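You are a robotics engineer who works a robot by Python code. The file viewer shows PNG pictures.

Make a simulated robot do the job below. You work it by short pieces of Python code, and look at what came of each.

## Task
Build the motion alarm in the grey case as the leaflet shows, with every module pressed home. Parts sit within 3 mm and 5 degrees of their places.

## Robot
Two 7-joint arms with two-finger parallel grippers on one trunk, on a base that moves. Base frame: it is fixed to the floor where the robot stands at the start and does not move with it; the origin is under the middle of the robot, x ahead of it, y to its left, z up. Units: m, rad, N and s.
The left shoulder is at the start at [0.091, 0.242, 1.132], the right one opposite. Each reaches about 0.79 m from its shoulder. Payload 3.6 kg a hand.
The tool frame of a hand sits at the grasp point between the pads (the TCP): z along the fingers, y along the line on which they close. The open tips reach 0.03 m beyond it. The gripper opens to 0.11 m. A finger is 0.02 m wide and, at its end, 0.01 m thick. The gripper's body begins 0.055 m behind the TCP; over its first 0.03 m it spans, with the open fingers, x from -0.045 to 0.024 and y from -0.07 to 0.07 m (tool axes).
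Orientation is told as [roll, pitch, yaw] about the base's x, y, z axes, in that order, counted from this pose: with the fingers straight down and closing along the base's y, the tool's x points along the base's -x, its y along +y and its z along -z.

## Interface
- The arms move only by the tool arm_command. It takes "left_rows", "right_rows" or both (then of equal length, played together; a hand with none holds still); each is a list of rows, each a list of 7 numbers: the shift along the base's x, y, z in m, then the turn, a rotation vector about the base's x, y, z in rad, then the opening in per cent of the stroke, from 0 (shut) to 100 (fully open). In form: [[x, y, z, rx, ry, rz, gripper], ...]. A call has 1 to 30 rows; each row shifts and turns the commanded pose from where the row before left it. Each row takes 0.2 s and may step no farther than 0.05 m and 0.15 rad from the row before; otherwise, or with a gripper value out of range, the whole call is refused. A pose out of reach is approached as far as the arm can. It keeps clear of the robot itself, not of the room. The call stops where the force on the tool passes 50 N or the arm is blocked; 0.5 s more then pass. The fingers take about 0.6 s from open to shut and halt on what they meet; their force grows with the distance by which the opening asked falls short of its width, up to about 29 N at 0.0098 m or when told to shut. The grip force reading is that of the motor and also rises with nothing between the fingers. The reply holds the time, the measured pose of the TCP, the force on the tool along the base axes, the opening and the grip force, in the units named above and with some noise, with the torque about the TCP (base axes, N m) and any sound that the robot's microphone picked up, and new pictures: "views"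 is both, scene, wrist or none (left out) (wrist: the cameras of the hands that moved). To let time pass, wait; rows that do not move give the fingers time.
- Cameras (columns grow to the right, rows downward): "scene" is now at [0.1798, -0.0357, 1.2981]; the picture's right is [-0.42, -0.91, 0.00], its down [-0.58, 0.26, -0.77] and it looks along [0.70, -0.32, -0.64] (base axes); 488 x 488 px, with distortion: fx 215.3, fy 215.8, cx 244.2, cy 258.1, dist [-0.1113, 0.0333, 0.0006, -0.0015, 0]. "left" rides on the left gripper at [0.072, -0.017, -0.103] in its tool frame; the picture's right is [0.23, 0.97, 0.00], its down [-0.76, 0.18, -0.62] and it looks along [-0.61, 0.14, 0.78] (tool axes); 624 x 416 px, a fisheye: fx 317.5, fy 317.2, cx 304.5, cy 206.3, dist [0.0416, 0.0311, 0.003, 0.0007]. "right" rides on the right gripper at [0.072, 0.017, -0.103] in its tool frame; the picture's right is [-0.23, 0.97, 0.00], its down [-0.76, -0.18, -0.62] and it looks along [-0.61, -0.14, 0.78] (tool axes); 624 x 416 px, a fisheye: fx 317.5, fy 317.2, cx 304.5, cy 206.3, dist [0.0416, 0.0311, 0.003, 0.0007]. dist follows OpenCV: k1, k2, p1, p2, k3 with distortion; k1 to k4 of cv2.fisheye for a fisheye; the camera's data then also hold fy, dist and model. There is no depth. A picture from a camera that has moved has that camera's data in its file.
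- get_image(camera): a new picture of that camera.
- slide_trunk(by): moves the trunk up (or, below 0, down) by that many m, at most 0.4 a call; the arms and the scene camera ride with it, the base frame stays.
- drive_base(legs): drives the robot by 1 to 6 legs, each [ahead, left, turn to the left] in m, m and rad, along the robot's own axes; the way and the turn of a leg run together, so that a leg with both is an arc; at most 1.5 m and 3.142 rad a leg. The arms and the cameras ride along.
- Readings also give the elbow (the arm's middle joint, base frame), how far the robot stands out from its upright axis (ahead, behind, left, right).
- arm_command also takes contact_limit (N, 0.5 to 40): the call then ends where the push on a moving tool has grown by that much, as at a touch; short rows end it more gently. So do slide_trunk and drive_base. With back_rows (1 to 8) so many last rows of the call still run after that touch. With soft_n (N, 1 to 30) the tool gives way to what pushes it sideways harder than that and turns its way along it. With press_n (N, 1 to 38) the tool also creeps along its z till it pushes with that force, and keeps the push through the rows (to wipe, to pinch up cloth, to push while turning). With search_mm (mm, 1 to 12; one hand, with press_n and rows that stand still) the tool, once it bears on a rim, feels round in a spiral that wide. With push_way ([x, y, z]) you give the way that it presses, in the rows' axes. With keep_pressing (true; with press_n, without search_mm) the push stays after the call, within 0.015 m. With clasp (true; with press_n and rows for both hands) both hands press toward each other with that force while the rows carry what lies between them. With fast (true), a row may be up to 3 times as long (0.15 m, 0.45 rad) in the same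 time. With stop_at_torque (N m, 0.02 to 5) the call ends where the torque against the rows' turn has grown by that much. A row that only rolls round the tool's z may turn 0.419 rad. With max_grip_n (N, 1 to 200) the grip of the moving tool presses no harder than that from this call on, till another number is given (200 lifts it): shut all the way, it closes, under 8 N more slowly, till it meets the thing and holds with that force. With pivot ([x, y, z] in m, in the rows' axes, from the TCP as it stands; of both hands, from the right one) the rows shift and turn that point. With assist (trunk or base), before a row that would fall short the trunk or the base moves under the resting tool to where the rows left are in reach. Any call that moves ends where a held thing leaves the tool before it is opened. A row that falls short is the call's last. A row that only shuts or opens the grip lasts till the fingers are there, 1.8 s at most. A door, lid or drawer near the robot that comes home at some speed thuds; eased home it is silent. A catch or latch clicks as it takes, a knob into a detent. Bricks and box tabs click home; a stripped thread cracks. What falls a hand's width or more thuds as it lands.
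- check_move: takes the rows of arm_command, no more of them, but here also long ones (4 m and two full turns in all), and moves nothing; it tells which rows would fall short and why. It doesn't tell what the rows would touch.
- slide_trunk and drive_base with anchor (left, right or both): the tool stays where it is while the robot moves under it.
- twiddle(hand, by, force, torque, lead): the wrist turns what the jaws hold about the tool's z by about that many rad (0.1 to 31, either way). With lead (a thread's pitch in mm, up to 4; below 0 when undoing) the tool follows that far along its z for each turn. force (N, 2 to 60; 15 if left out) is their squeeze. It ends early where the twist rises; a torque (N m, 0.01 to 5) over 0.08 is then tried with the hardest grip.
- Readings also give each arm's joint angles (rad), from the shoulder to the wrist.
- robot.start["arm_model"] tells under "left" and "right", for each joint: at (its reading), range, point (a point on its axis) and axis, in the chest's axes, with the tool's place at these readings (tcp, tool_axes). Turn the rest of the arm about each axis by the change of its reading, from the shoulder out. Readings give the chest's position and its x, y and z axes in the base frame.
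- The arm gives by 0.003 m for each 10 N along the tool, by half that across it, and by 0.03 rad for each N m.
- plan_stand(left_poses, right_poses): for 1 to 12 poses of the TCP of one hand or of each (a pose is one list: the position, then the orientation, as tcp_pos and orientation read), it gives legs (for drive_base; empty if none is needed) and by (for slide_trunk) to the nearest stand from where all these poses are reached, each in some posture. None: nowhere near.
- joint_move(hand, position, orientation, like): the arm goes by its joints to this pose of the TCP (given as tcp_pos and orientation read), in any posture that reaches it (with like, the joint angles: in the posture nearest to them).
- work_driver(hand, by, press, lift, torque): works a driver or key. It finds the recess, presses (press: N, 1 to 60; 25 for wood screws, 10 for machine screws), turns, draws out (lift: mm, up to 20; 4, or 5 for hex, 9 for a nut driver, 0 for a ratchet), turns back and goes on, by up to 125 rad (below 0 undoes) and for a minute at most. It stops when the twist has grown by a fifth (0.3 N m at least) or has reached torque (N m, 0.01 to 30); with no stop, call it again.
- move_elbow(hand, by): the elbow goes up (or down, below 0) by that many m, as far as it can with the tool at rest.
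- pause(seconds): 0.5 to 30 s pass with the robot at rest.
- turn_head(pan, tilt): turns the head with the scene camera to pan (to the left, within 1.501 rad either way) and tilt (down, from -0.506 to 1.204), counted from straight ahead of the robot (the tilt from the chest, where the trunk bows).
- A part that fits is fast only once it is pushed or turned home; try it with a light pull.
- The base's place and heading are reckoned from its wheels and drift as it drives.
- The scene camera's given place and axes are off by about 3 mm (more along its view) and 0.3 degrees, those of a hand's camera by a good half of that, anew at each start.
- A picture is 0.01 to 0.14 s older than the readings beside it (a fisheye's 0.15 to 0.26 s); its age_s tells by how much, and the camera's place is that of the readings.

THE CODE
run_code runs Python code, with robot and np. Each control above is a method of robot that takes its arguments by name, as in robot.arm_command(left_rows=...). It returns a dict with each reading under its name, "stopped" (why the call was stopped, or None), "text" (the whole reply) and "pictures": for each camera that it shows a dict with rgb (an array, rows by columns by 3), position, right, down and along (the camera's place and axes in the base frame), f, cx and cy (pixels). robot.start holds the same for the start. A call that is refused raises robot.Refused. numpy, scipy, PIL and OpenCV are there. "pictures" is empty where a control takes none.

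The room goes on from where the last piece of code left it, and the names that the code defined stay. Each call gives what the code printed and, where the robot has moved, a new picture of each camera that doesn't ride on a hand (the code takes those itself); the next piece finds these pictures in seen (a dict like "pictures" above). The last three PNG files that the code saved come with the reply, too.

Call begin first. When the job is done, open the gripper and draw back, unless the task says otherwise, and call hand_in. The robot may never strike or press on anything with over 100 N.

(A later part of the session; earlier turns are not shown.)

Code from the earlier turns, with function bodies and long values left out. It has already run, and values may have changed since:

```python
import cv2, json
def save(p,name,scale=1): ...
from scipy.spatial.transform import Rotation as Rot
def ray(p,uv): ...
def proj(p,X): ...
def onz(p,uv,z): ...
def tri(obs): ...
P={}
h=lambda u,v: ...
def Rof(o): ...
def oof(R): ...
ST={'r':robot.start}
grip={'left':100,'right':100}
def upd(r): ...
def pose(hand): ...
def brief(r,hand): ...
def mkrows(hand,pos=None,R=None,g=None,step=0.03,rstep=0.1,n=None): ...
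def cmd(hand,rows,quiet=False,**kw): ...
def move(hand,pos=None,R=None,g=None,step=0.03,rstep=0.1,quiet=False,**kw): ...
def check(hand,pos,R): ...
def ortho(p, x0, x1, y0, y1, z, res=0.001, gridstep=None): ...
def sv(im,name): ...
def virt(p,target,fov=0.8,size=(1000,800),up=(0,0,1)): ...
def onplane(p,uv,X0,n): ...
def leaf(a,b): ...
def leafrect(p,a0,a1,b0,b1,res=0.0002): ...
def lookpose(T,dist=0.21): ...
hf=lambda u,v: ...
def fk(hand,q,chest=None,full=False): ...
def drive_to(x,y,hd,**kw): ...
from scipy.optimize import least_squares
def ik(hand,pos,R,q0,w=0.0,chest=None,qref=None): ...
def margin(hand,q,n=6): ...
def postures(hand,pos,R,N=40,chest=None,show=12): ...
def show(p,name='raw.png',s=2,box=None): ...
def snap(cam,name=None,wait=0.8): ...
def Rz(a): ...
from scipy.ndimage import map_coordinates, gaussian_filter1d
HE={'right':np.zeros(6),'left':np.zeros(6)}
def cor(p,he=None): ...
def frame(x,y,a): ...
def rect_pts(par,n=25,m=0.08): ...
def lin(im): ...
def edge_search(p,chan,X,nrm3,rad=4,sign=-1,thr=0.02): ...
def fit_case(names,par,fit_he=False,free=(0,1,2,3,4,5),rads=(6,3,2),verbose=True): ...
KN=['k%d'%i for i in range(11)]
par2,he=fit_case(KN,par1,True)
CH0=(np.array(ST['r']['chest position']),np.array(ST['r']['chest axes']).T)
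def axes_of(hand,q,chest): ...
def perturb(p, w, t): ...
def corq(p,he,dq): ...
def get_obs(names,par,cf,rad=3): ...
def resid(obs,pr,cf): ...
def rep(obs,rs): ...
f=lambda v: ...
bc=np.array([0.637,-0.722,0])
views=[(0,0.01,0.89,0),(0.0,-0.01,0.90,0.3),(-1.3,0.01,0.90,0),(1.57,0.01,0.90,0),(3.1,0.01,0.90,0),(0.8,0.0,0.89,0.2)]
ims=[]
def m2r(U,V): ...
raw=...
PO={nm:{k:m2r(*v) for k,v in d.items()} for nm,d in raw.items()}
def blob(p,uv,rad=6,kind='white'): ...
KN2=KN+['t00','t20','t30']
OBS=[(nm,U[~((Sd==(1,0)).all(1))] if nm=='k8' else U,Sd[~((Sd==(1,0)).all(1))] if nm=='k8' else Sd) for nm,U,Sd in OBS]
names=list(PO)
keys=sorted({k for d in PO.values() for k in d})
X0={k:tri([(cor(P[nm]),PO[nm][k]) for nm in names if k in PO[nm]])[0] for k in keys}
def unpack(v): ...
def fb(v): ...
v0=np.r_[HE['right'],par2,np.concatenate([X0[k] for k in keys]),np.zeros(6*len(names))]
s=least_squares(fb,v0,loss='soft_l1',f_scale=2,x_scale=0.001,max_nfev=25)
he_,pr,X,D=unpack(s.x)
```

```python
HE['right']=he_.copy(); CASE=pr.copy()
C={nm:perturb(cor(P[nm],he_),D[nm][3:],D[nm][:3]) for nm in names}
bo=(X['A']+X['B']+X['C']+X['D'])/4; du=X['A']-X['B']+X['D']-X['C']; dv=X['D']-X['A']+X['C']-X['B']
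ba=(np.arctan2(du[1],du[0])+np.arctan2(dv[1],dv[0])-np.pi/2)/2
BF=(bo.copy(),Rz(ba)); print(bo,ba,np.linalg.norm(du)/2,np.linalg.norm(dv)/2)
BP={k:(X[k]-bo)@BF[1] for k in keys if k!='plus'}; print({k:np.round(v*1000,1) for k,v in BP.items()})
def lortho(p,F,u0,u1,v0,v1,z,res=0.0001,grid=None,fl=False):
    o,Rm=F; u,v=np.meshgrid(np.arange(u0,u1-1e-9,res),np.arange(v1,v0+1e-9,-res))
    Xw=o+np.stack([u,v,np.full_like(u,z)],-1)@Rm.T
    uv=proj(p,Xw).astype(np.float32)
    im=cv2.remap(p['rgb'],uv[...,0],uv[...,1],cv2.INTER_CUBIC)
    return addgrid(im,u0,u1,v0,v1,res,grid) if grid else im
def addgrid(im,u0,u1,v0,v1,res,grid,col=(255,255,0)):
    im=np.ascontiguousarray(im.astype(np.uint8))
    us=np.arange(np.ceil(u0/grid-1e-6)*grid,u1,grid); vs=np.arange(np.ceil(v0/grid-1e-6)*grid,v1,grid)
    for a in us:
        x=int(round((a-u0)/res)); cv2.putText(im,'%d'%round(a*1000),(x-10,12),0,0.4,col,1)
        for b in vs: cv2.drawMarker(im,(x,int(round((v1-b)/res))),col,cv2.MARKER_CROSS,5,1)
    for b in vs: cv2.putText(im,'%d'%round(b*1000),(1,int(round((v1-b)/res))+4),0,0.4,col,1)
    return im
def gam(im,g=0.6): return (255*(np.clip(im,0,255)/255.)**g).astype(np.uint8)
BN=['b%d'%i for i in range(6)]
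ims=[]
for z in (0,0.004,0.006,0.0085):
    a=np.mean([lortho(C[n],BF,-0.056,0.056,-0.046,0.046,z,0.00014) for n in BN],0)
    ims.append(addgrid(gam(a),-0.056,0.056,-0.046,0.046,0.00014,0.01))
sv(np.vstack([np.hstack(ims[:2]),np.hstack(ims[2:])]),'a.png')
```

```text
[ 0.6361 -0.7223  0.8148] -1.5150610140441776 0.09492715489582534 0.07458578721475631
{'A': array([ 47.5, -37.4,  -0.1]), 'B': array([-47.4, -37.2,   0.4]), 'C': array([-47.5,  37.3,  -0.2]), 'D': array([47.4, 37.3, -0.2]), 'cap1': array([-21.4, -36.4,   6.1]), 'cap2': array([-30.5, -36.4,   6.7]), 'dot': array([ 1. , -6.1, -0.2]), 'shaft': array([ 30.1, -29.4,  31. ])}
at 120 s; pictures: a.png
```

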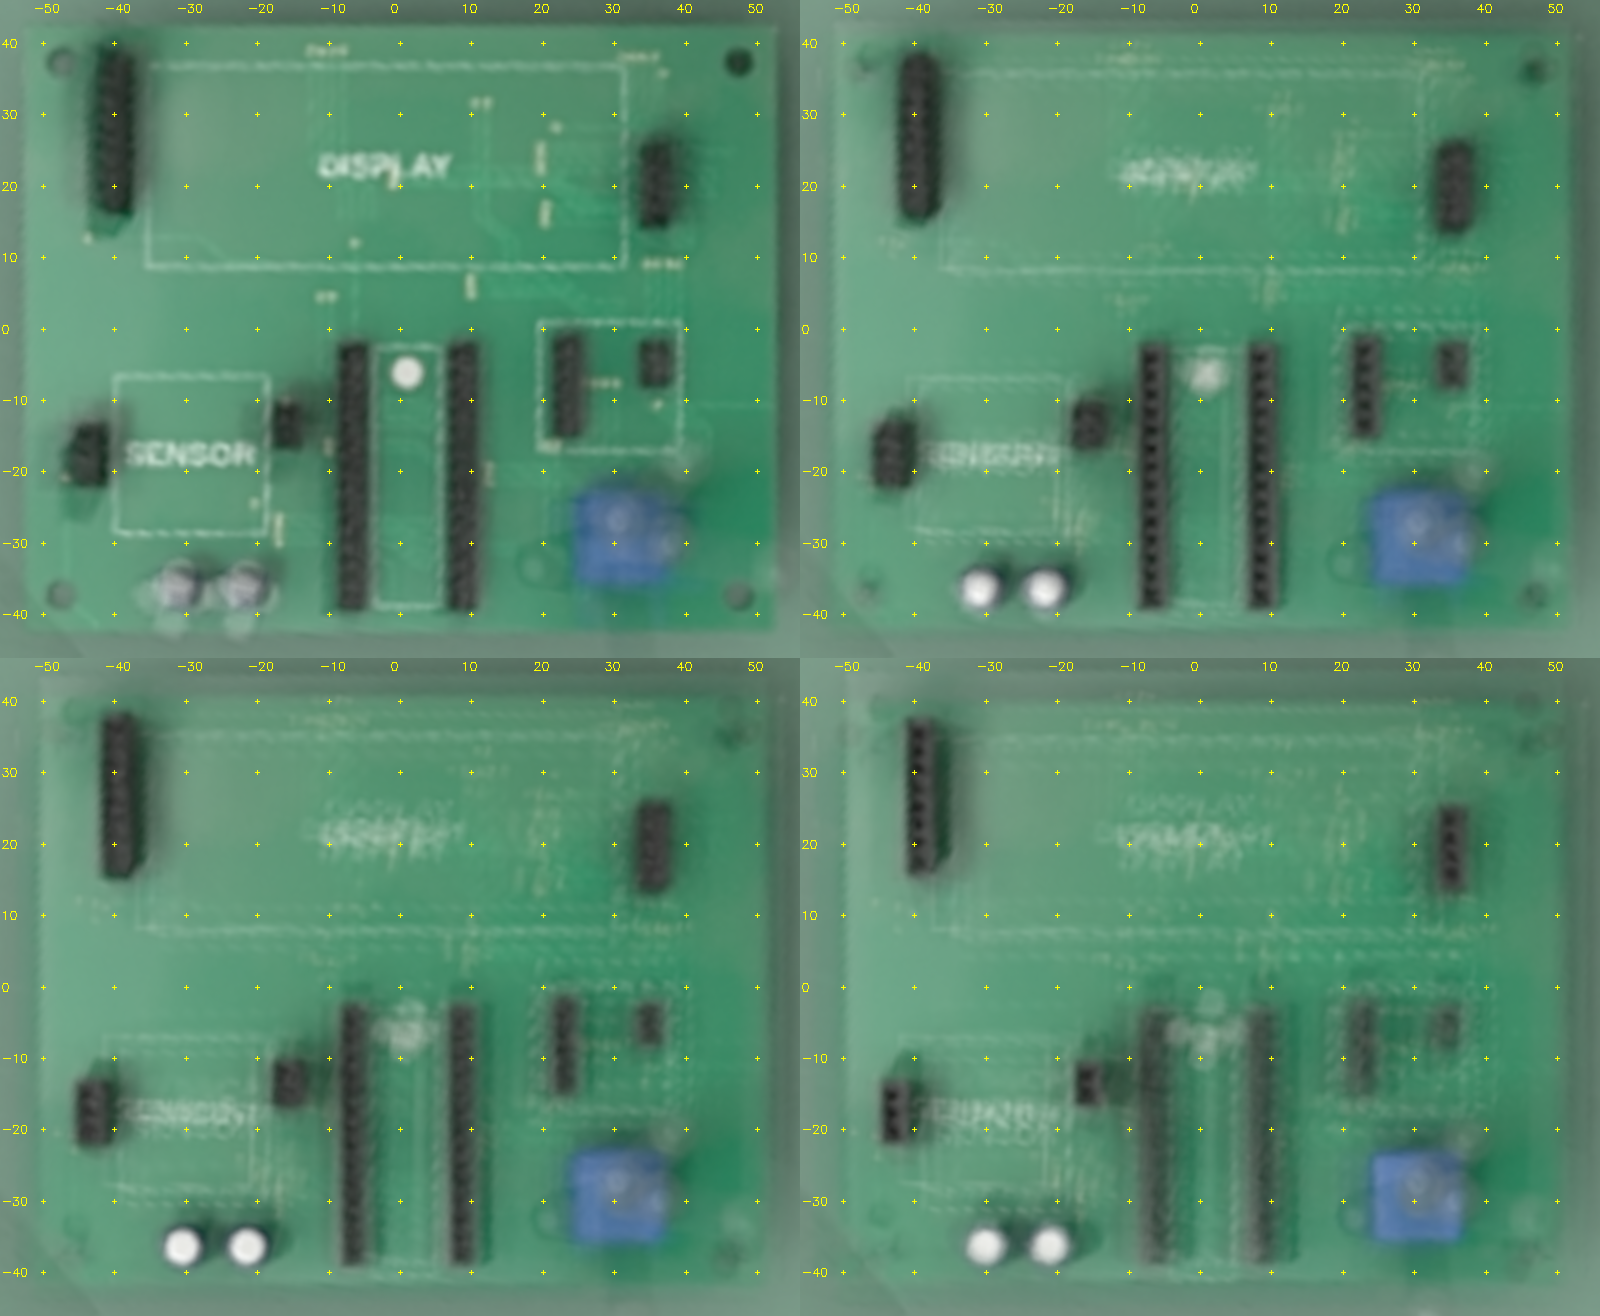

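```python
def avg(ns,F,u0,u1,v0,v1,z,res,grid,g=0.6,cams=None):
    cams=cams or C
    a=np.median([lortho(cams[n],F,u0,u1,v0,v1,z,res) for n in ns],0)*0.5+0.5*np.mean([lortho(cams[n],F,u0,u1,v0,v1,z,res) for n in ns],0)
    return addgrid(gam(a,g),u0,u1,v0,v1,res,grid)
sv(avg(BN,BF,-0.015,0.045,-0.044,0.004,0.0042,0.00005,0.005,0.5),'a.png')
sv(avg(BN,BF,-0.05,0.042,-0.04,0.042,0.0085,0.00007,0.005,0.5),'b.png')
CF=frame(*CASE[:3])
ks=['k0','k1','k2','k3','k4','k5','k6','k7','k8','k10','t00']
ims=[avg(ks,CF,-0.082,0.082,-0.052,0.052,z,0.0002,0.01,1.0) for z in (0.8026,0.807,0.810,0.829)]
sv(np.vstack([np.hstack(ims[:2]),np.hstack(ims[2:])]),'c.png')
```

```text
at 120 s; pictures: a.png, b.png, c.png
```

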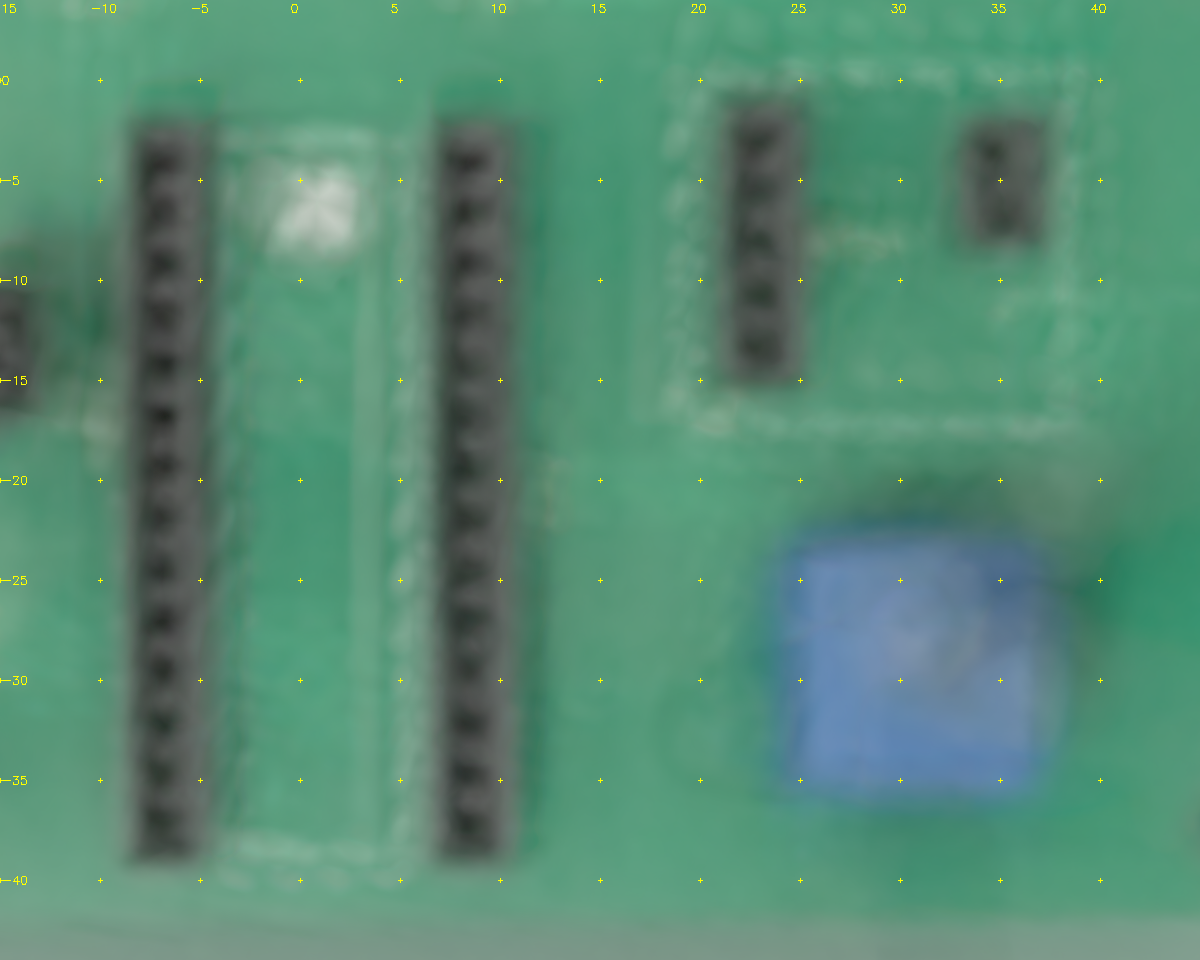

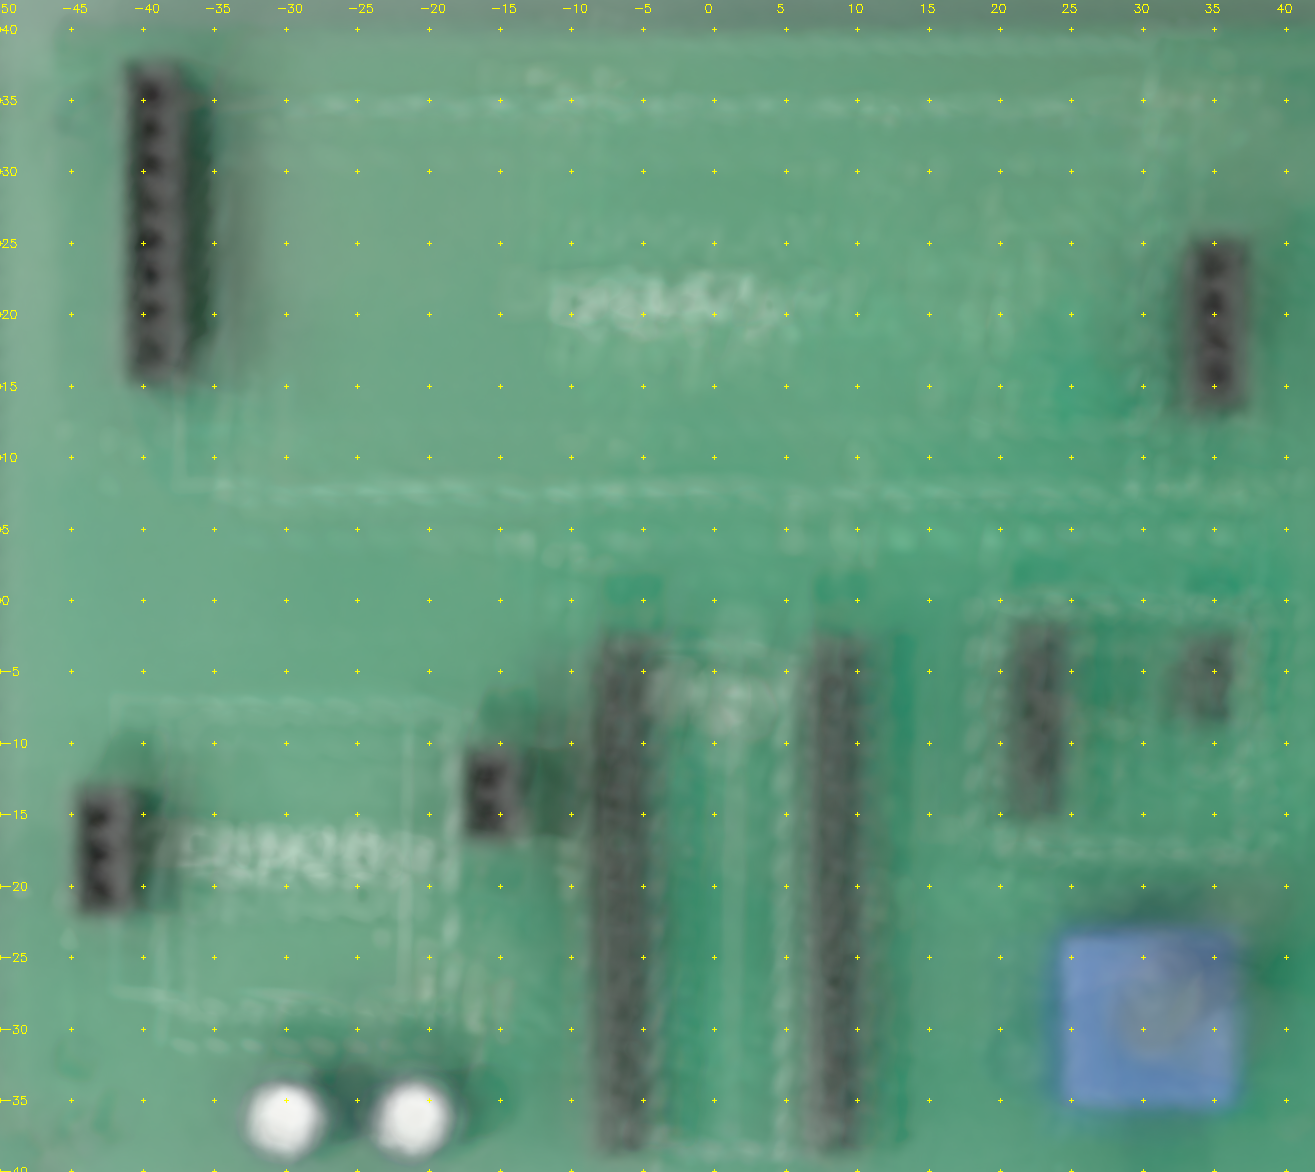

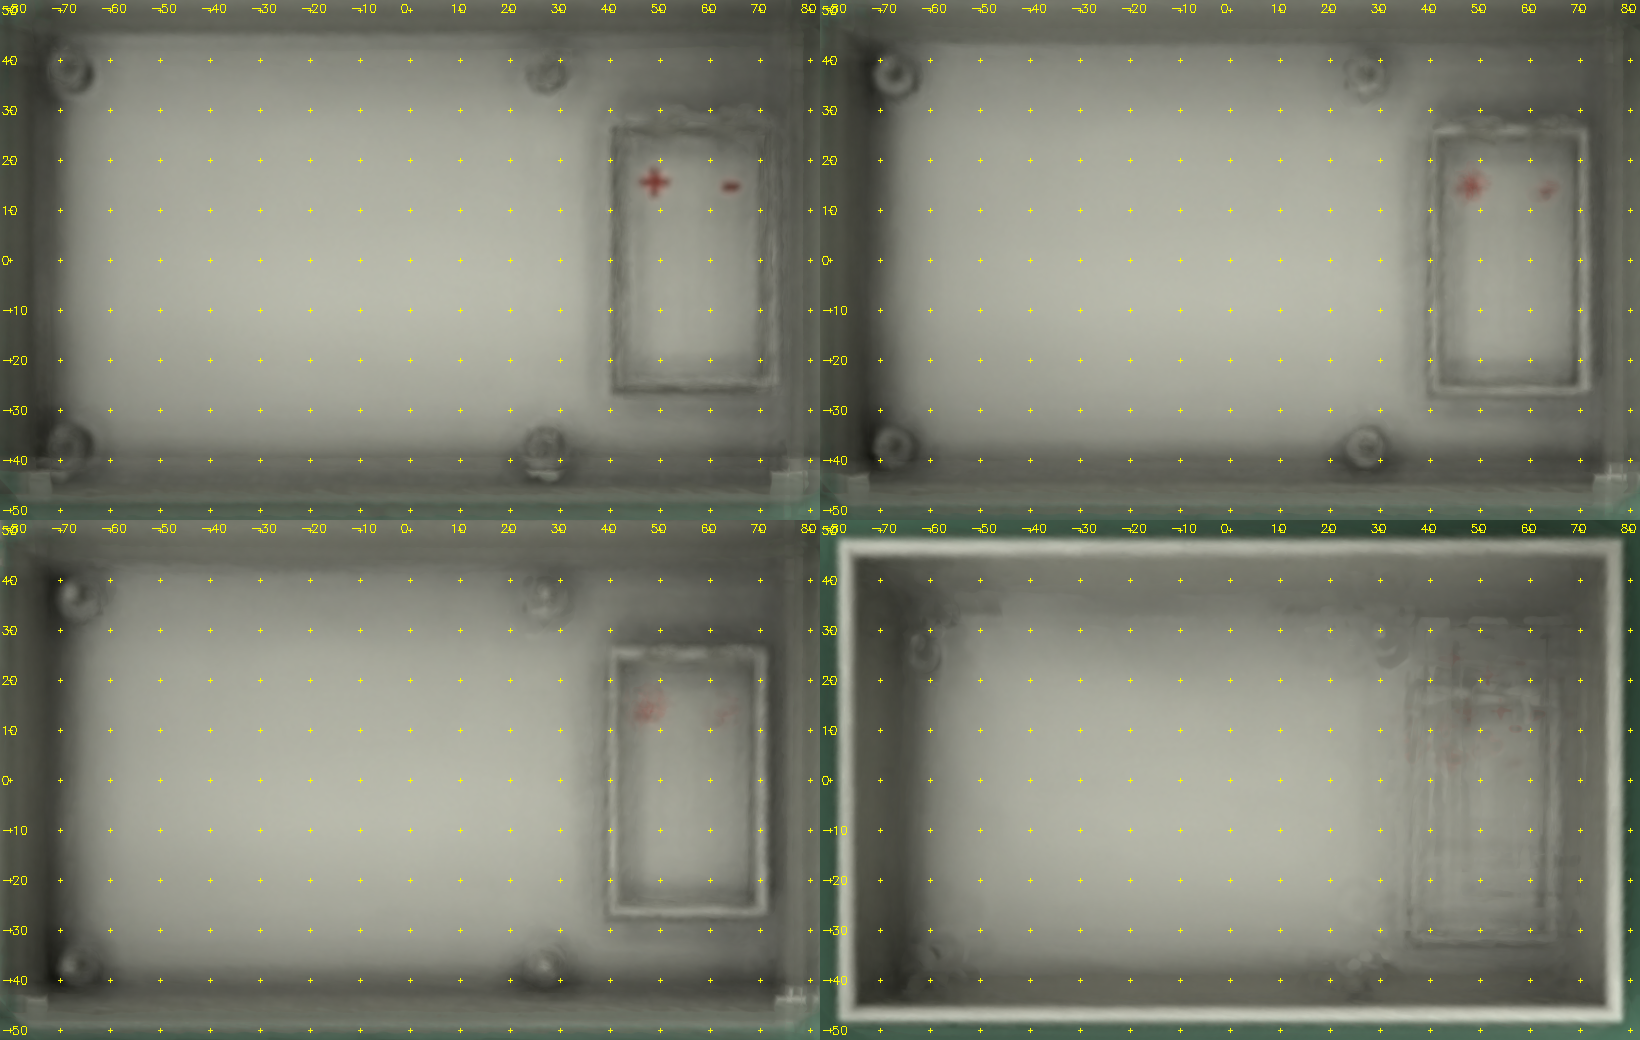

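```python
# nominal camera-in-tool from the mean of all pictures
ps=[P[n] for n in names]
cp=np.mean([p['Rt'].T@(p['position']-p['tcp']) for p in ps],0)
cR=Rot.from_matrix([p['Rt'].T@np.stack([p['right'],p['down'],p['along']],1) for p in ps]).mean().as_matrix()
print(cp,cR.T)
TC={'right':(cp+cR@he_[:3],cR@Rot.from_rotvec(he_[3:]).as_matrix())}
def toolcam(p):
    q=dict(p); c,Rm=TC[p['cam']]; q['position']=c; q['right'],q['down'],q['along']=Rm.T; return q
def draw(p,segs,box=None,s=4,g=0.7,pts=(),col=(255,0,255)):
    if box is None: box=(0,0,p['rgb'].shape[1],p['rgb'].shape[0])
    im=cv2.resize(gam(p['rgb'],g)[box[1]:box[3],box[0]:box[2]],None,fx=s,fy=s,interpolation=cv2.INTER_CUBIC)
    cv=lambda X:((proj(p,X)-box[:2]+.5)*s-.5)
    for a,b in segs:
        L_=cv(np.linspace(a,b,8)); cv2.polylines(im,[np.round(L_*16).astype(np.int32)],False,col,1,cv2.LINE_AA,4)
    for X_ in pts:
        u=cv(np.array(X_)); cv2.drawMarker(im,(int(round(u[0])),int(round(u[1]))),(255,255,0),cv2.MARKER_CROSS,9,1)
    return im
def boxsegs(lo,hi,F=None,top=False):
    import itertools
    c=[np.array(x,float) for x in itertools.product(*zip(lo,hi))]
    sg=[(a,b) for i,a in enumerate(c) for b in c[i+1:] if (a!=b).sum()==1]
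    if top: sg=[(a,b) for a,b in sg if a[2]==hi[2] and b[2]==hi[2]]
    if F is not None: sg=[(F[0]+F[1]@a,F[0]+F[1]@b) for a,b in sg]
    return sg
move('right',[0.56,-0.63,0.93],Rof([0,0,0]),quiet=True)
move('right',[0.46,-0.60,0.90],Rof([0,0,0]),quiet=True)
ims=[]
for g in (40,18,0):
    r=cmd('right',[[0,0,0,0,0,0,g]]); p=snap('right','g%d'%g); w=p['w']
    sg=boxsegs((-0.01,w/2,0.0),(0.01,w/2+0.01,0.03))+boxsegs((-0.01,-w/2-0.01,0.0),(0.01,-w/2,0.03))
    ims.append(draw(toolcam(p),sg,(210,110,420,270),4))
ims.append(draw(toolcam(p),[],(210,110,420,270),4))
sv(np.vstack([np.hstack(ims[:2]),np.hstack(ims[2:])]),'a.png')
```

```text
[ 0.0717  0.0169 -0.1026] [[-0.2272  0.9738  0.0001]
 [-0.7615 -0.1776 -0.6233]
 [-0.607  -0.1417  0.782 ]]
right t 124.3 pos [0.4595, -0.5999, 0.9029] ori [0.001, 0.003, 0.004] F [0.4, 0.1, -0.1] T [-0.04, -0.03, 0.0] w 0.0439 ff 0.1  
   > right joints allow a turn about the tool's z of: [1.571, -5.061]
right t 125.7 pos [0.4597, -0.6004, 0.9024] ori [0.001, 0.003, 0.004] F [0.2, 0.5, -0.4] T [0.01, 0.03, -0.02] w 0.02 ff 0.0  
   > right joints allow a turn about the tool's z of: [1.571, -5.061]
right t 127.1 pos [0.4594, -0.6004, 0.9027] ori [0.001, 0.005, 0.004] F [-0.5, -0.5, 0.1] T [0.01, 0.0, -0.04] w 0.0 ff 22.9  
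   > right joints allow a turn about the tool's z of: [1.571, -5.061]
at 128 s; pictures: scene, a.png
```

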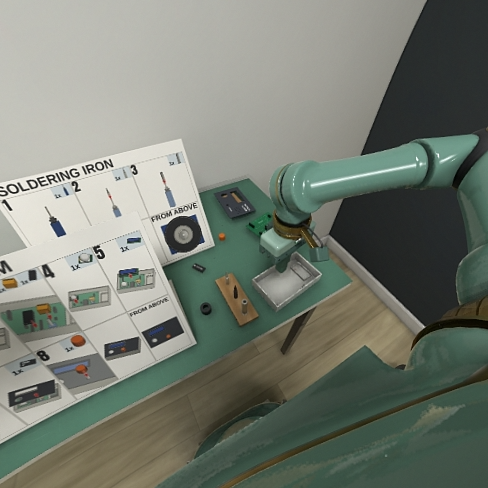

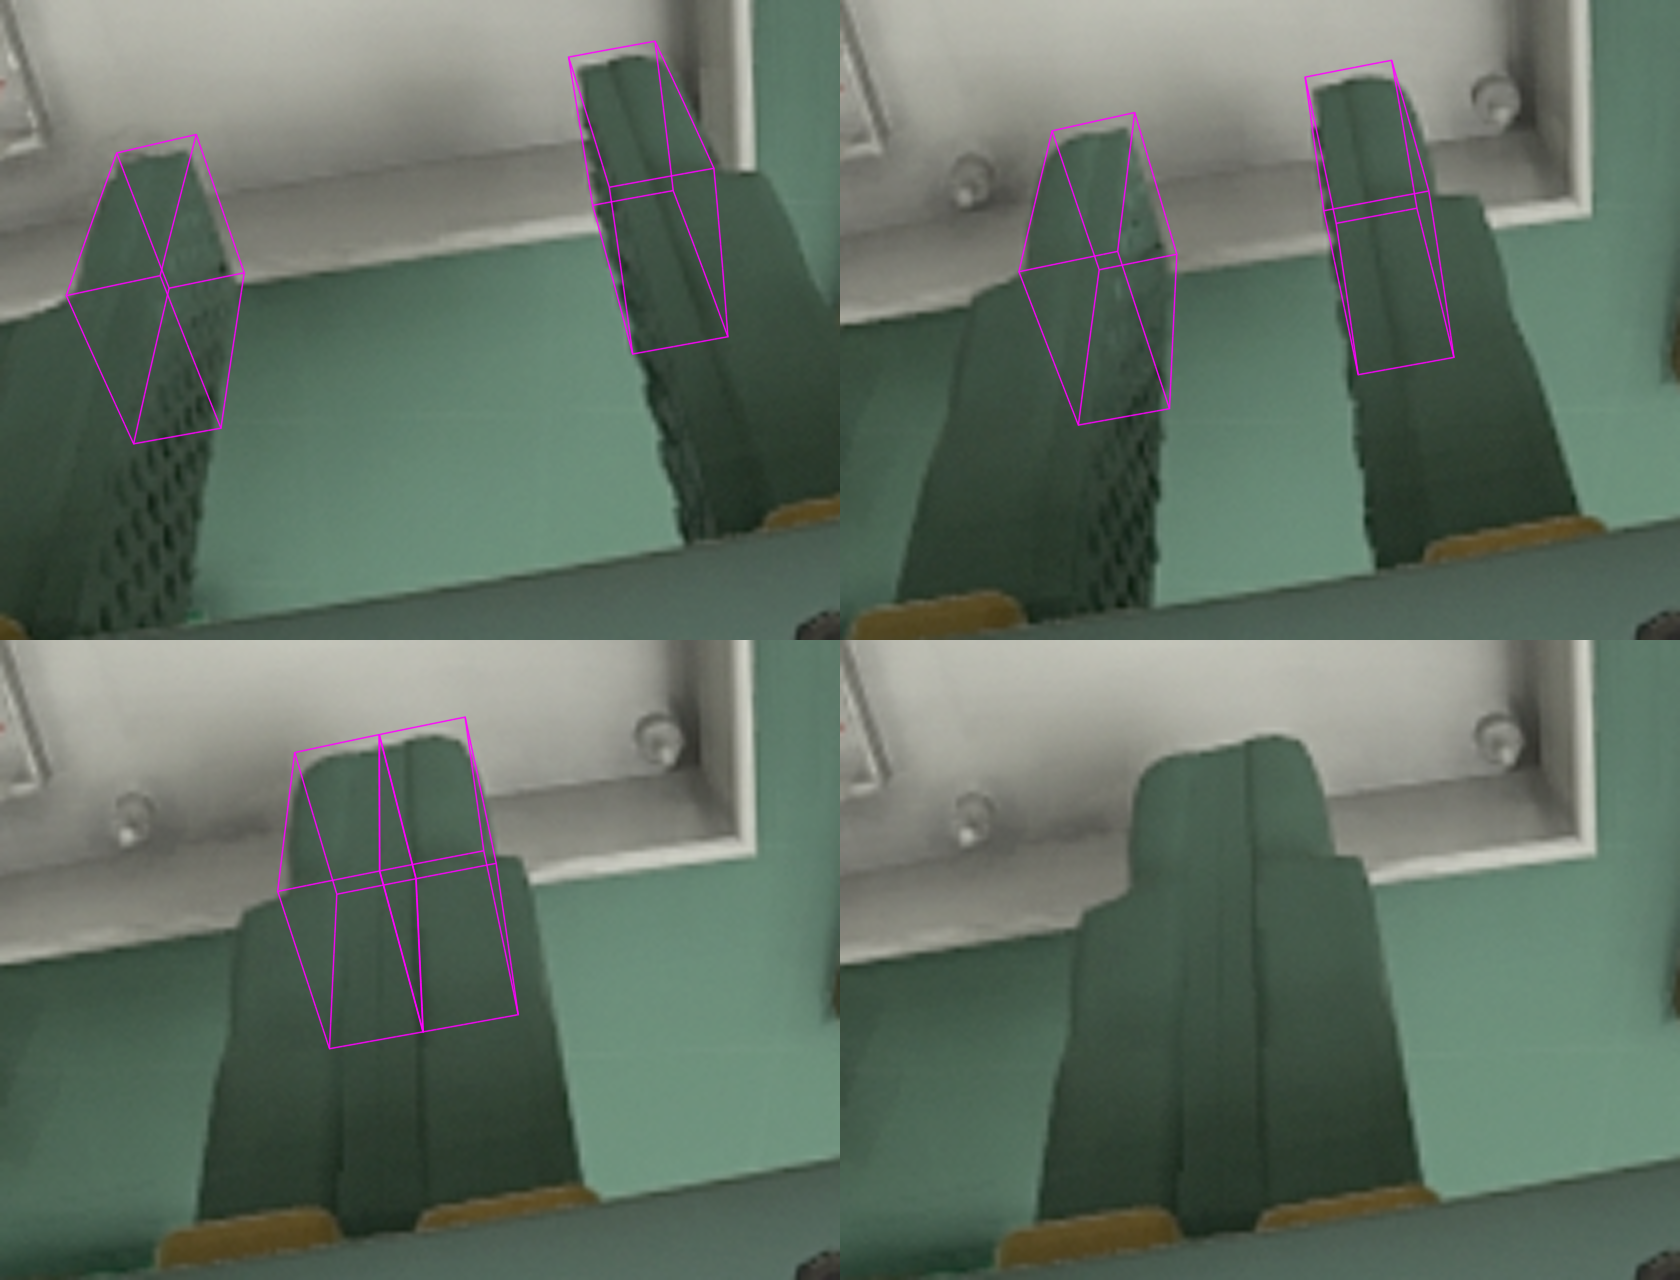

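```python
def fkpose(hand):
    r=ST['r']; return fk(hand,r[hand+'_joint angles'])
move('right',[0.56,-0.62,0.88],Rof([0,0,0]),quiet=True); upd(robot.pause(seconds=0.5))
acc=np.zeros(3); base=pose('right')[0]
for d in [(0.003,0,0),(0.003,0,0),(0,0.003,0),(0,0,-0.003),(0,0,-0.02),(-0.003,0,0),(0,-0.003,0),(-0.003,0,0),(0,0,0.023),(0,0,-0.035)]:
    r=cmd('right',[[*d,0,0,0,0]],quiet=True); acc+=d; a=pose('right')[0]; upd(robot.pause(seconds=0.5))
    print(d,np.round((a-base-acc)*1000,1),np.round((pose('right')[0]-base-acc)*1000,1),np.round((fkpose('right')[0]-base-acc)*1000,1),ST['r']['right_orientation'],np.round(oof(fkpose('right')[1]),4),ST['r']['chest position'])
r=cmd('right',[[0,0,-0.001,0,0,0,0]]*22,contact_limit=3)
r=upd(robot.pause(seconds=1.0)); brief(r,'right'); print(fkpose('right')[0])
r=cmd('right',[[0,0,0.02,0,0,0,0]]*2)
```

```text
(0.003, 0, 0) [-0.3 -1.5 -1.2] [-0.4 -1.5 -1.4] [0.2 1.2 0.1] [0.0, -0.005, 0.0] [-0.0016 -0.0051  0.0015] [0.1919, -0.2924, 1.1393]
(0.003, 0, 0) [ 0.3 -0.4 -0.1] [ 0.1 -0.2 -0.2] [0.7 1.  0.6] [0.0, -0.005, 0.0] [-0.0006 -0.0057 -0.001 ] [0.192, -0.2924, 1.1393]
(0, 0.003, 0) [-0.2 -0.5 -1.2] [-0.2 -0.6 -1.2] [ 0.7  1.  -0.3] [0.002, -0.005, 0.001] [-0.0014 -0.0049  0.0004] [0.1919, -0.2923, 1.1393]
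(0, 0, -0.003) [-0.9  0.5 -0.7] [-0.9  0.6 -0.7] [0.3 1.3 0.1] [0.002, -0.003, 0.001] [-0.0015 -0.0047 -0.0001] [0.1919, -0.2924, 1.1393]
(0, 0, -0.02) [-1.3 -0.4  0.6] [-1.3 -0.5  1. ] [-0.1  0.9 -0.1] [0.002, -0.005, 0.001] [-0.0011 -0.0042 -0.0014] [0.1919, -0.2923, 1.1394]
(-0.003, 0, 0) [-0.2 -1.  -0.8] [-0.1 -0.8 -0.9] [1.1 1.2 0.1] [0.002, -0.003, 0.001] [-0.0009 -0.006  -0.0003] [0.1919, -0.2924, 1.1394]
(0, -0.003, 0) [ 0.7 -0.5 -1.4] [ 0.6 -0.5 -1.5] [ 0.7  1.  -0. ] [0.002, -0.003, 0.001] [-0.0014 -0.006  -0.0013] [0.1919, -0.2924, 1.1393]
(-0.003, 0, 0) [ 0.4 -1.  -1. ] [ 0.3 -1.1 -1.2] [ 0.3  1.1 -0.4] [0.002, -0.003, 0.001] [-0.0005 -0.0037  0.0006] [0.1919, -0.2924, 1.1393]
(0, 0, 0.023) [-0.1  0.8 -0.9] [-0.1  0.6 -1.3] [ 0.5  2.  -0.3] [0.002, -0.003, 0.001] [-0.0005 -0.0063  0.0007] [0.192, -0.2924, 1.1393]
(0, 0, -0.035) [-1.7 -0.3  0.1] [-1.8 -0.1  0.5] [-0.9  0.8  0.1] [0.002, -0.005, 0.001] [-0.0014 -0.0041 -0.001 ] [0.1918, -0.2923, 1.1394]
right t 144.2 pos [0.5611, -0.6178, 0.8293] ori [0.002, -0.003, 0.001] F [0.1, -1.0, 1.8] T [0.05, 0.07, 0.02] w 0.0 ff 22.4 STOP stopped in row 17 (right hand): the force on the tool changed by as much as was asked; the commanded pose now lies on the row's line, as far along as the tool got
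   > right joints allow a turn about the tool's z of: [1.745, -4.189]
   > stopped in row 17 (right hand): the force on the tool changed by as much as was asked; the commanded pose now lies on the row's line, as far along as the tool got
right t 145.2 pos [0.561, -0.6182, 0.8293] ori [0.002, -0.005, -0.001] F [1.3, 1.5, 2.0] T [0.03, 0.03, -0.03] w 0.0 ff 22.3  
[ 0.5612 -0.6192  0.8305]
right t 146.0 pos [0.5599, -0.6195, 0.8696] ori [0.0, -0.005, -0.001] F [0.6, 0.1, 0.0] T [0.01, 0.02, -0.03] w 0.0 ff 23.1  
   > right joints allow a turn about the tool's z of: [1.92, -4.363]
at 146 s; pictures: scene
```

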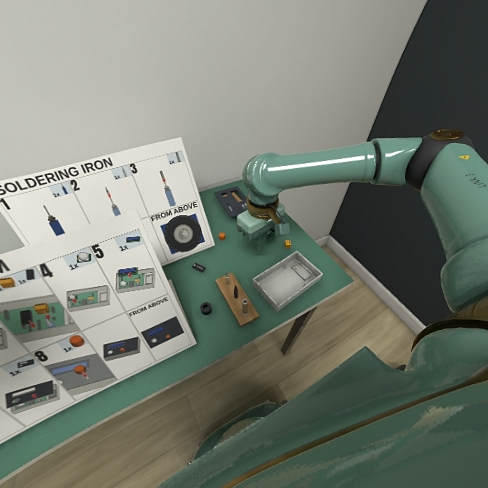

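```python
def meanR(Rs): return Rot.from_matrix(np.array(Rs)).mean().as_matrix()
FKB={'right':np.array([0.0006,-0.0012,-0.0002]),'left':np.zeros(3)}
def est(hand):
    t,Rt=pose(hand); t2,R2=fkpose(hand)
    return (t+t2+FKB[hand])/2, meanR([Rt,R2])
def go(hand,pos=None,R=None,g=None,step=0.03,rstep=0.14,quiet=True,settle=True,**kw):
    if settle: upd(robot.pause(seconds=0.5))
    t,Rt=est(hand)
    return rel(hand,np.zeros(3) if pos is None else np.array(pos)-t,np.zeros(3) if R is None else Rot.from_matrix(R@Rt.T).as_rotvec(),g,step,rstep,quiet,**kw)
def rel(hand,dp,rv=(0,0,0),g=None,step=0.03,rstep=0.14,quiet=True,**kw):
    dp=np.array(dp,float); rv=np.array(rv,float)
    n=max(1,int(np.ceil(max(np.linalg.norm(dp)/step,np.linalg.norm(rv)/rstep)-1e-9)))
    rows=[[*(dp/n),*(rv/n),grip[hand] if g is None else g]]*n
    while rows:
        r=cmd(hand,rows[:30],quiet=quiet or len(rows)>30,**kw); rows=rows[30:]
        bad='out of reach' in r['text']
        if (bad or 'sound' in r['text'] or 'heard' in r['text']) and quiet and not r['stopped']: brief(r,hand)
        if r['stopped'] or bad: break
    return r
def brief(r,hand):
    f=lambda k:r.get(hand+'_'+k)
    print(hand,'t',r.get('time'),'pos',f('tcp_pos'),'ori',f('orientation'),'F',f('wrist_force'),'T',f('wrist_torque'),'w',f('gripper_width'),'ff',f('finger_force'),'STOP' if r['stopped'] else '')
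    std=('time','left_','right_','trunk travel','robot x','stands out','chest ','head pan','left joints allow','right joints allow')
    for l in r['text'].split('\n'):
        if l.strip() and not l.startswith(std): print('   >',l)
def wcam(p):
    # camera in the base frame from the blend of all readings
    c,Rm=TC[p['cam']]; q=cor(p); Rq=np.stack([q['right'],q['down'],q['along']],1)
    R1=Rq@Rm.T; t1=q['position']-R1@c
    Rt=meanR([R1,p['Rt'],p['Rfk']]); t=(t1+p['tcp']+p['tfk'])/3
    o=dict(p); o['position']=t+Rt@c; o['right'],o['down'],o['along']=(Rt@Rm).T; o['T']=(t,Rt); return o
def snap(cam,name=None,wait=0.8):
    if wait: upd(robot.pause(seconds=wait))
    p=dict(robot.get_image(camera=cam)['pictures'][cam]); p['cam']=cam
    if cam in('left','right'):
        p['tcp'],p['Rt']=pose(cam); p['w']=ST['r'][cam+'_gripper_width']; p['q']=ST['r'][cam+'_joint angles']
        t,Rt=fkpose(cam); p['tfk'],p['Rfk']=t+FKB[cam],Rt
    if name: P[name]=p
    return p
def handmask(p,grow=3):
    q=toolcam(p); w=p['w']; m=np.zeros(p['rgb'].shape[:2],np.uint8)
    import itertools
    for s_ in(1,-1):
        for lo,hi in(((-0.01,w/2,0.0),(0.01,w/2+0.0105,0.03)),((-0.011,w/2,-0.055),(0.011,w/2+0.018,0.004))):
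            c=np.array(list(itertools.product(*zip(lo,hi))))*[1,s_,1]
            cv2.fillConvexPoly(m,cv2.convexHull(np.round(proj(q,c)).astype(np.int32)),1)
    if p['cam']=='right': cv2.fillPoly(m,[np.array([(80,280),(545,205),(623,260),(623,415),(0,415)],np.int32)],1)
    return cv2.dilate(m,np.ones((2*grow+1,)*2,np.uint8))>0
CHAN={'R':lambda a:a[...,0],'G':lambda a:a[...,1],'B':lambda a:a[...,2],'L':lambda a:a.mean(-1),'RG':lambda a:a[...,0]-a[...,1],'BG':lambda a:a[...,2]-a[...,1],'RB':lambda a:a[...,0]-a[...,2]}
def rectE(u0,u1,v0,v1,z,ch,sign,sides='lrnf',m=0.001,sil=False):
    # sign: change of channel going outward; sil: only where the side face is hidden
    E={'l':((u0,v0+m,z),(u0,v1-m,z),(-1,0,0)),'r':((u1,v0+m,z),(u1,v1-m,z),(1,0,0)),'n':((u0+m,v0,z),(u1-m,v0,z),(0,-1,0)),'f':((u0+m,v1,z),(u1-m,v1,z),(0,1,0))}
    return [dict(a=np.array(E[k][0],float),b=np.array(E[k][1],float),n=np.array(E[k][2],float),ch=ch,sign=sign,sil=sil,name=k) for k in sides]
def find_edges(p,F,edges,rad,mask=None,thr=0.025):
    o,Rm=F; out=[]; img=p['rgb'].astype(float)/255; chs={}
    for ie,E in enumerate(edges):
        if E['ch'] not in chs: chs[E['ch']]=CHAN[E['ch']](img)
        chan=chs[E['ch']]; a=o+Rm@E['a']; b=o+Rm@E['b']; n3=Rm@E['n']
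        npx=np.linalg.norm(proj(p,a)-proj(p,b)); t3=(b-a)/np.linalg.norm(b-a)
        for s_ in np.linspace(0,1,int(np.clip(npx/3,2,30))):
            Xw=a+(b-a)*s_
            if E['sil'] is True and np.dot(p['position']-Xw,n3)>-0.002: continue
            if E['sil']=='vis' and np.dot(p['position']-Xw,n3)<0.002: continue
            u=proj(p,Xw); t=proj(p,Xw+t3*0.001)-u; t/=np.linalg.norm(t); n=np.array([t[1],-t[0]])
            if np.dot(proj(p,Xw+n3*0.001)-u,n)<0: n=-n
            s=np.arange(-rad-1,rad+1.01,0.1); pts=u+s[:,None,None]*n+np.arange(-1.5,1.6,.75)[None,:,None]*t
            if pts[...,0].min()<1 or pts[...,1].min()<1 or pts[...,0].max()>chan.shape[1]-2 or pts[...,1].max()>chan.shape[0]-2: continue
            if mask is not None and mask[int(u[1]),int(u[0])]: continue
            v=map_coordinates(chan,[pts[...,1],pts[...,0]],order=1).mean(1)
            if E['sign']==2: g=-gaussian_filter1d(v,7,order=2)*100
            else:
                g=gaussian_filter1d(v,6,order=1)*10; g=np.abs(g) if E['sign']==0 else g*E['sign']
            g[:10]=0; g[-10:]=0; i=np.argmax(g)
            if g[i]<thr or i<=10 or i>=len(g)-11: continue
            out.append((ie,E['a']+(E['b']-E['a'])*s_,u+s[i]*n,n))
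    return out
def upF(F,d): return (F[0]+F[1]@d[:3],F[1]@Rot.from_rotvec(d[3:]).as_matrix())
def fitpose(cams,F,edges,points=None,sig=(3,3,1,10,10,50),rads=(5,3,2),usemask=True,verbose=True,thr=0.025):
    # sig: prior sigma in mm / mrad (0 = fixed). points: per camera list of (local xyz, uv)
    sig=np.array(sig,float)/1000; fr=sig>0; d=np.zeros(6)
    masks=[handmask(p) if usemask else None for p in cams]
    for rad in rads:
        ob=[find_edges(p,upF(F,d),edges,rad,m,thr) for p,m in zip(cams,masks)]
        arr=[(np.array([x[1] for x in o_]),np.array([x[2] for x in o_]),np.array([x[3] for x in o_])) if o_ else None for o_ in ob]
        def f(v,split=False):
            dd=np.zeros(6); dd[fr]=v; o,Rm=upF(F,dd); out=[]; pt=[]
            for i,(p,A_) in enumerate(zip(cams,arr)):
                out.append(((proj(p,o+A_[0]@Rm.T)-A_[1])*A_[2]).sum(1) if A_ else np.zeros(0))
                if points and points[i]:
                    pt.append(((proj(p,o+np.array([x[0] for x in points[i]])@Rm.T)-np.array([x[1] for x in points[i]]))*2).ravel())
            if split: return out,pt
            return np.concatenate(out+pt+[v/sig[fr]*0.8])
        s=least_squares(f,d[fr],loss='cauchy',f_scale=0.6,x_scale=0.001); d[fr]=s.x
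    if verbose:
        out,pt=f(s.x,True); print('  shift mm/mrad',np.round(d*1000,1))
        for o_,rr in zip(ob,out):
            ids=np.array([x[0] for x in o_]); print('   ',' '.join('%s%d:%.1f(%d)'%(edges[i]['name'],i,np.median(rr[ids==i]),(ids==i).sum()) for i in np.unique(ids)))
        for x in pt: print('    pts',np.round(x/2,1))
    return upF(F,d)
def Esegs(F,edges): return [(F[0]+F[1]@E['a'],F[0]+F[1]@E['b']) for E in edges]
def pF(F,name=''): print(name,np.round(F[0]*1000,1),'rpy',np.round(Rot.from_matrix(F[1]).as_euler('xyz'),4))
def mul(A,B): return (A[0]+A[1]@B[0],A[1]@B[1])
def inv(A): return (-A[1].T@A[0],A[1].T)
def fingers(T,w): return boxsegs((-0.009,w/2,0.005),(0.009,w/2+0.01,0.03),T)+boxsegs((-0.009,-w/2-0.01,0.005),(0.009,-w/2,0.03),T)
POT=np.array([0.0303,-0.0294,0])
gp=BF[0]+BF[1]@(POT+[0,0.002,0.033]); gy=ba+np.pi/2+np.pi
go('right',[0.60,-0.70,0.93],Rof([0,0,1.6]),g=16)
go('right',gp+[0,0,0.04],Rof([0,0,gy]))
p=snap('right','bh'); q=wcam(p)
BE=rectE(-0.0355,0.0316,0.0088,0.037,0,'R',2)+rectE(-0.0401,-0.0186,-0.0287,-0.0066,0,'R',2,'nf')
BOUT=rectE(-0.0525,0.0525,-0.0423,0.0423,0,'R',1,sil=True)
sv(draw(q,Esegs(BF,BE+BOUT)+boxsegs(POT+[-0.006,-0.006,0],POT+[0.006,0.006,0.009],BF),(130,0,430,260),4,pts=[BF[0]+BF[1]@v for v in BP.values()]),'a.png')
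```

```text
at 153 s; pictures: scene, a.png
```

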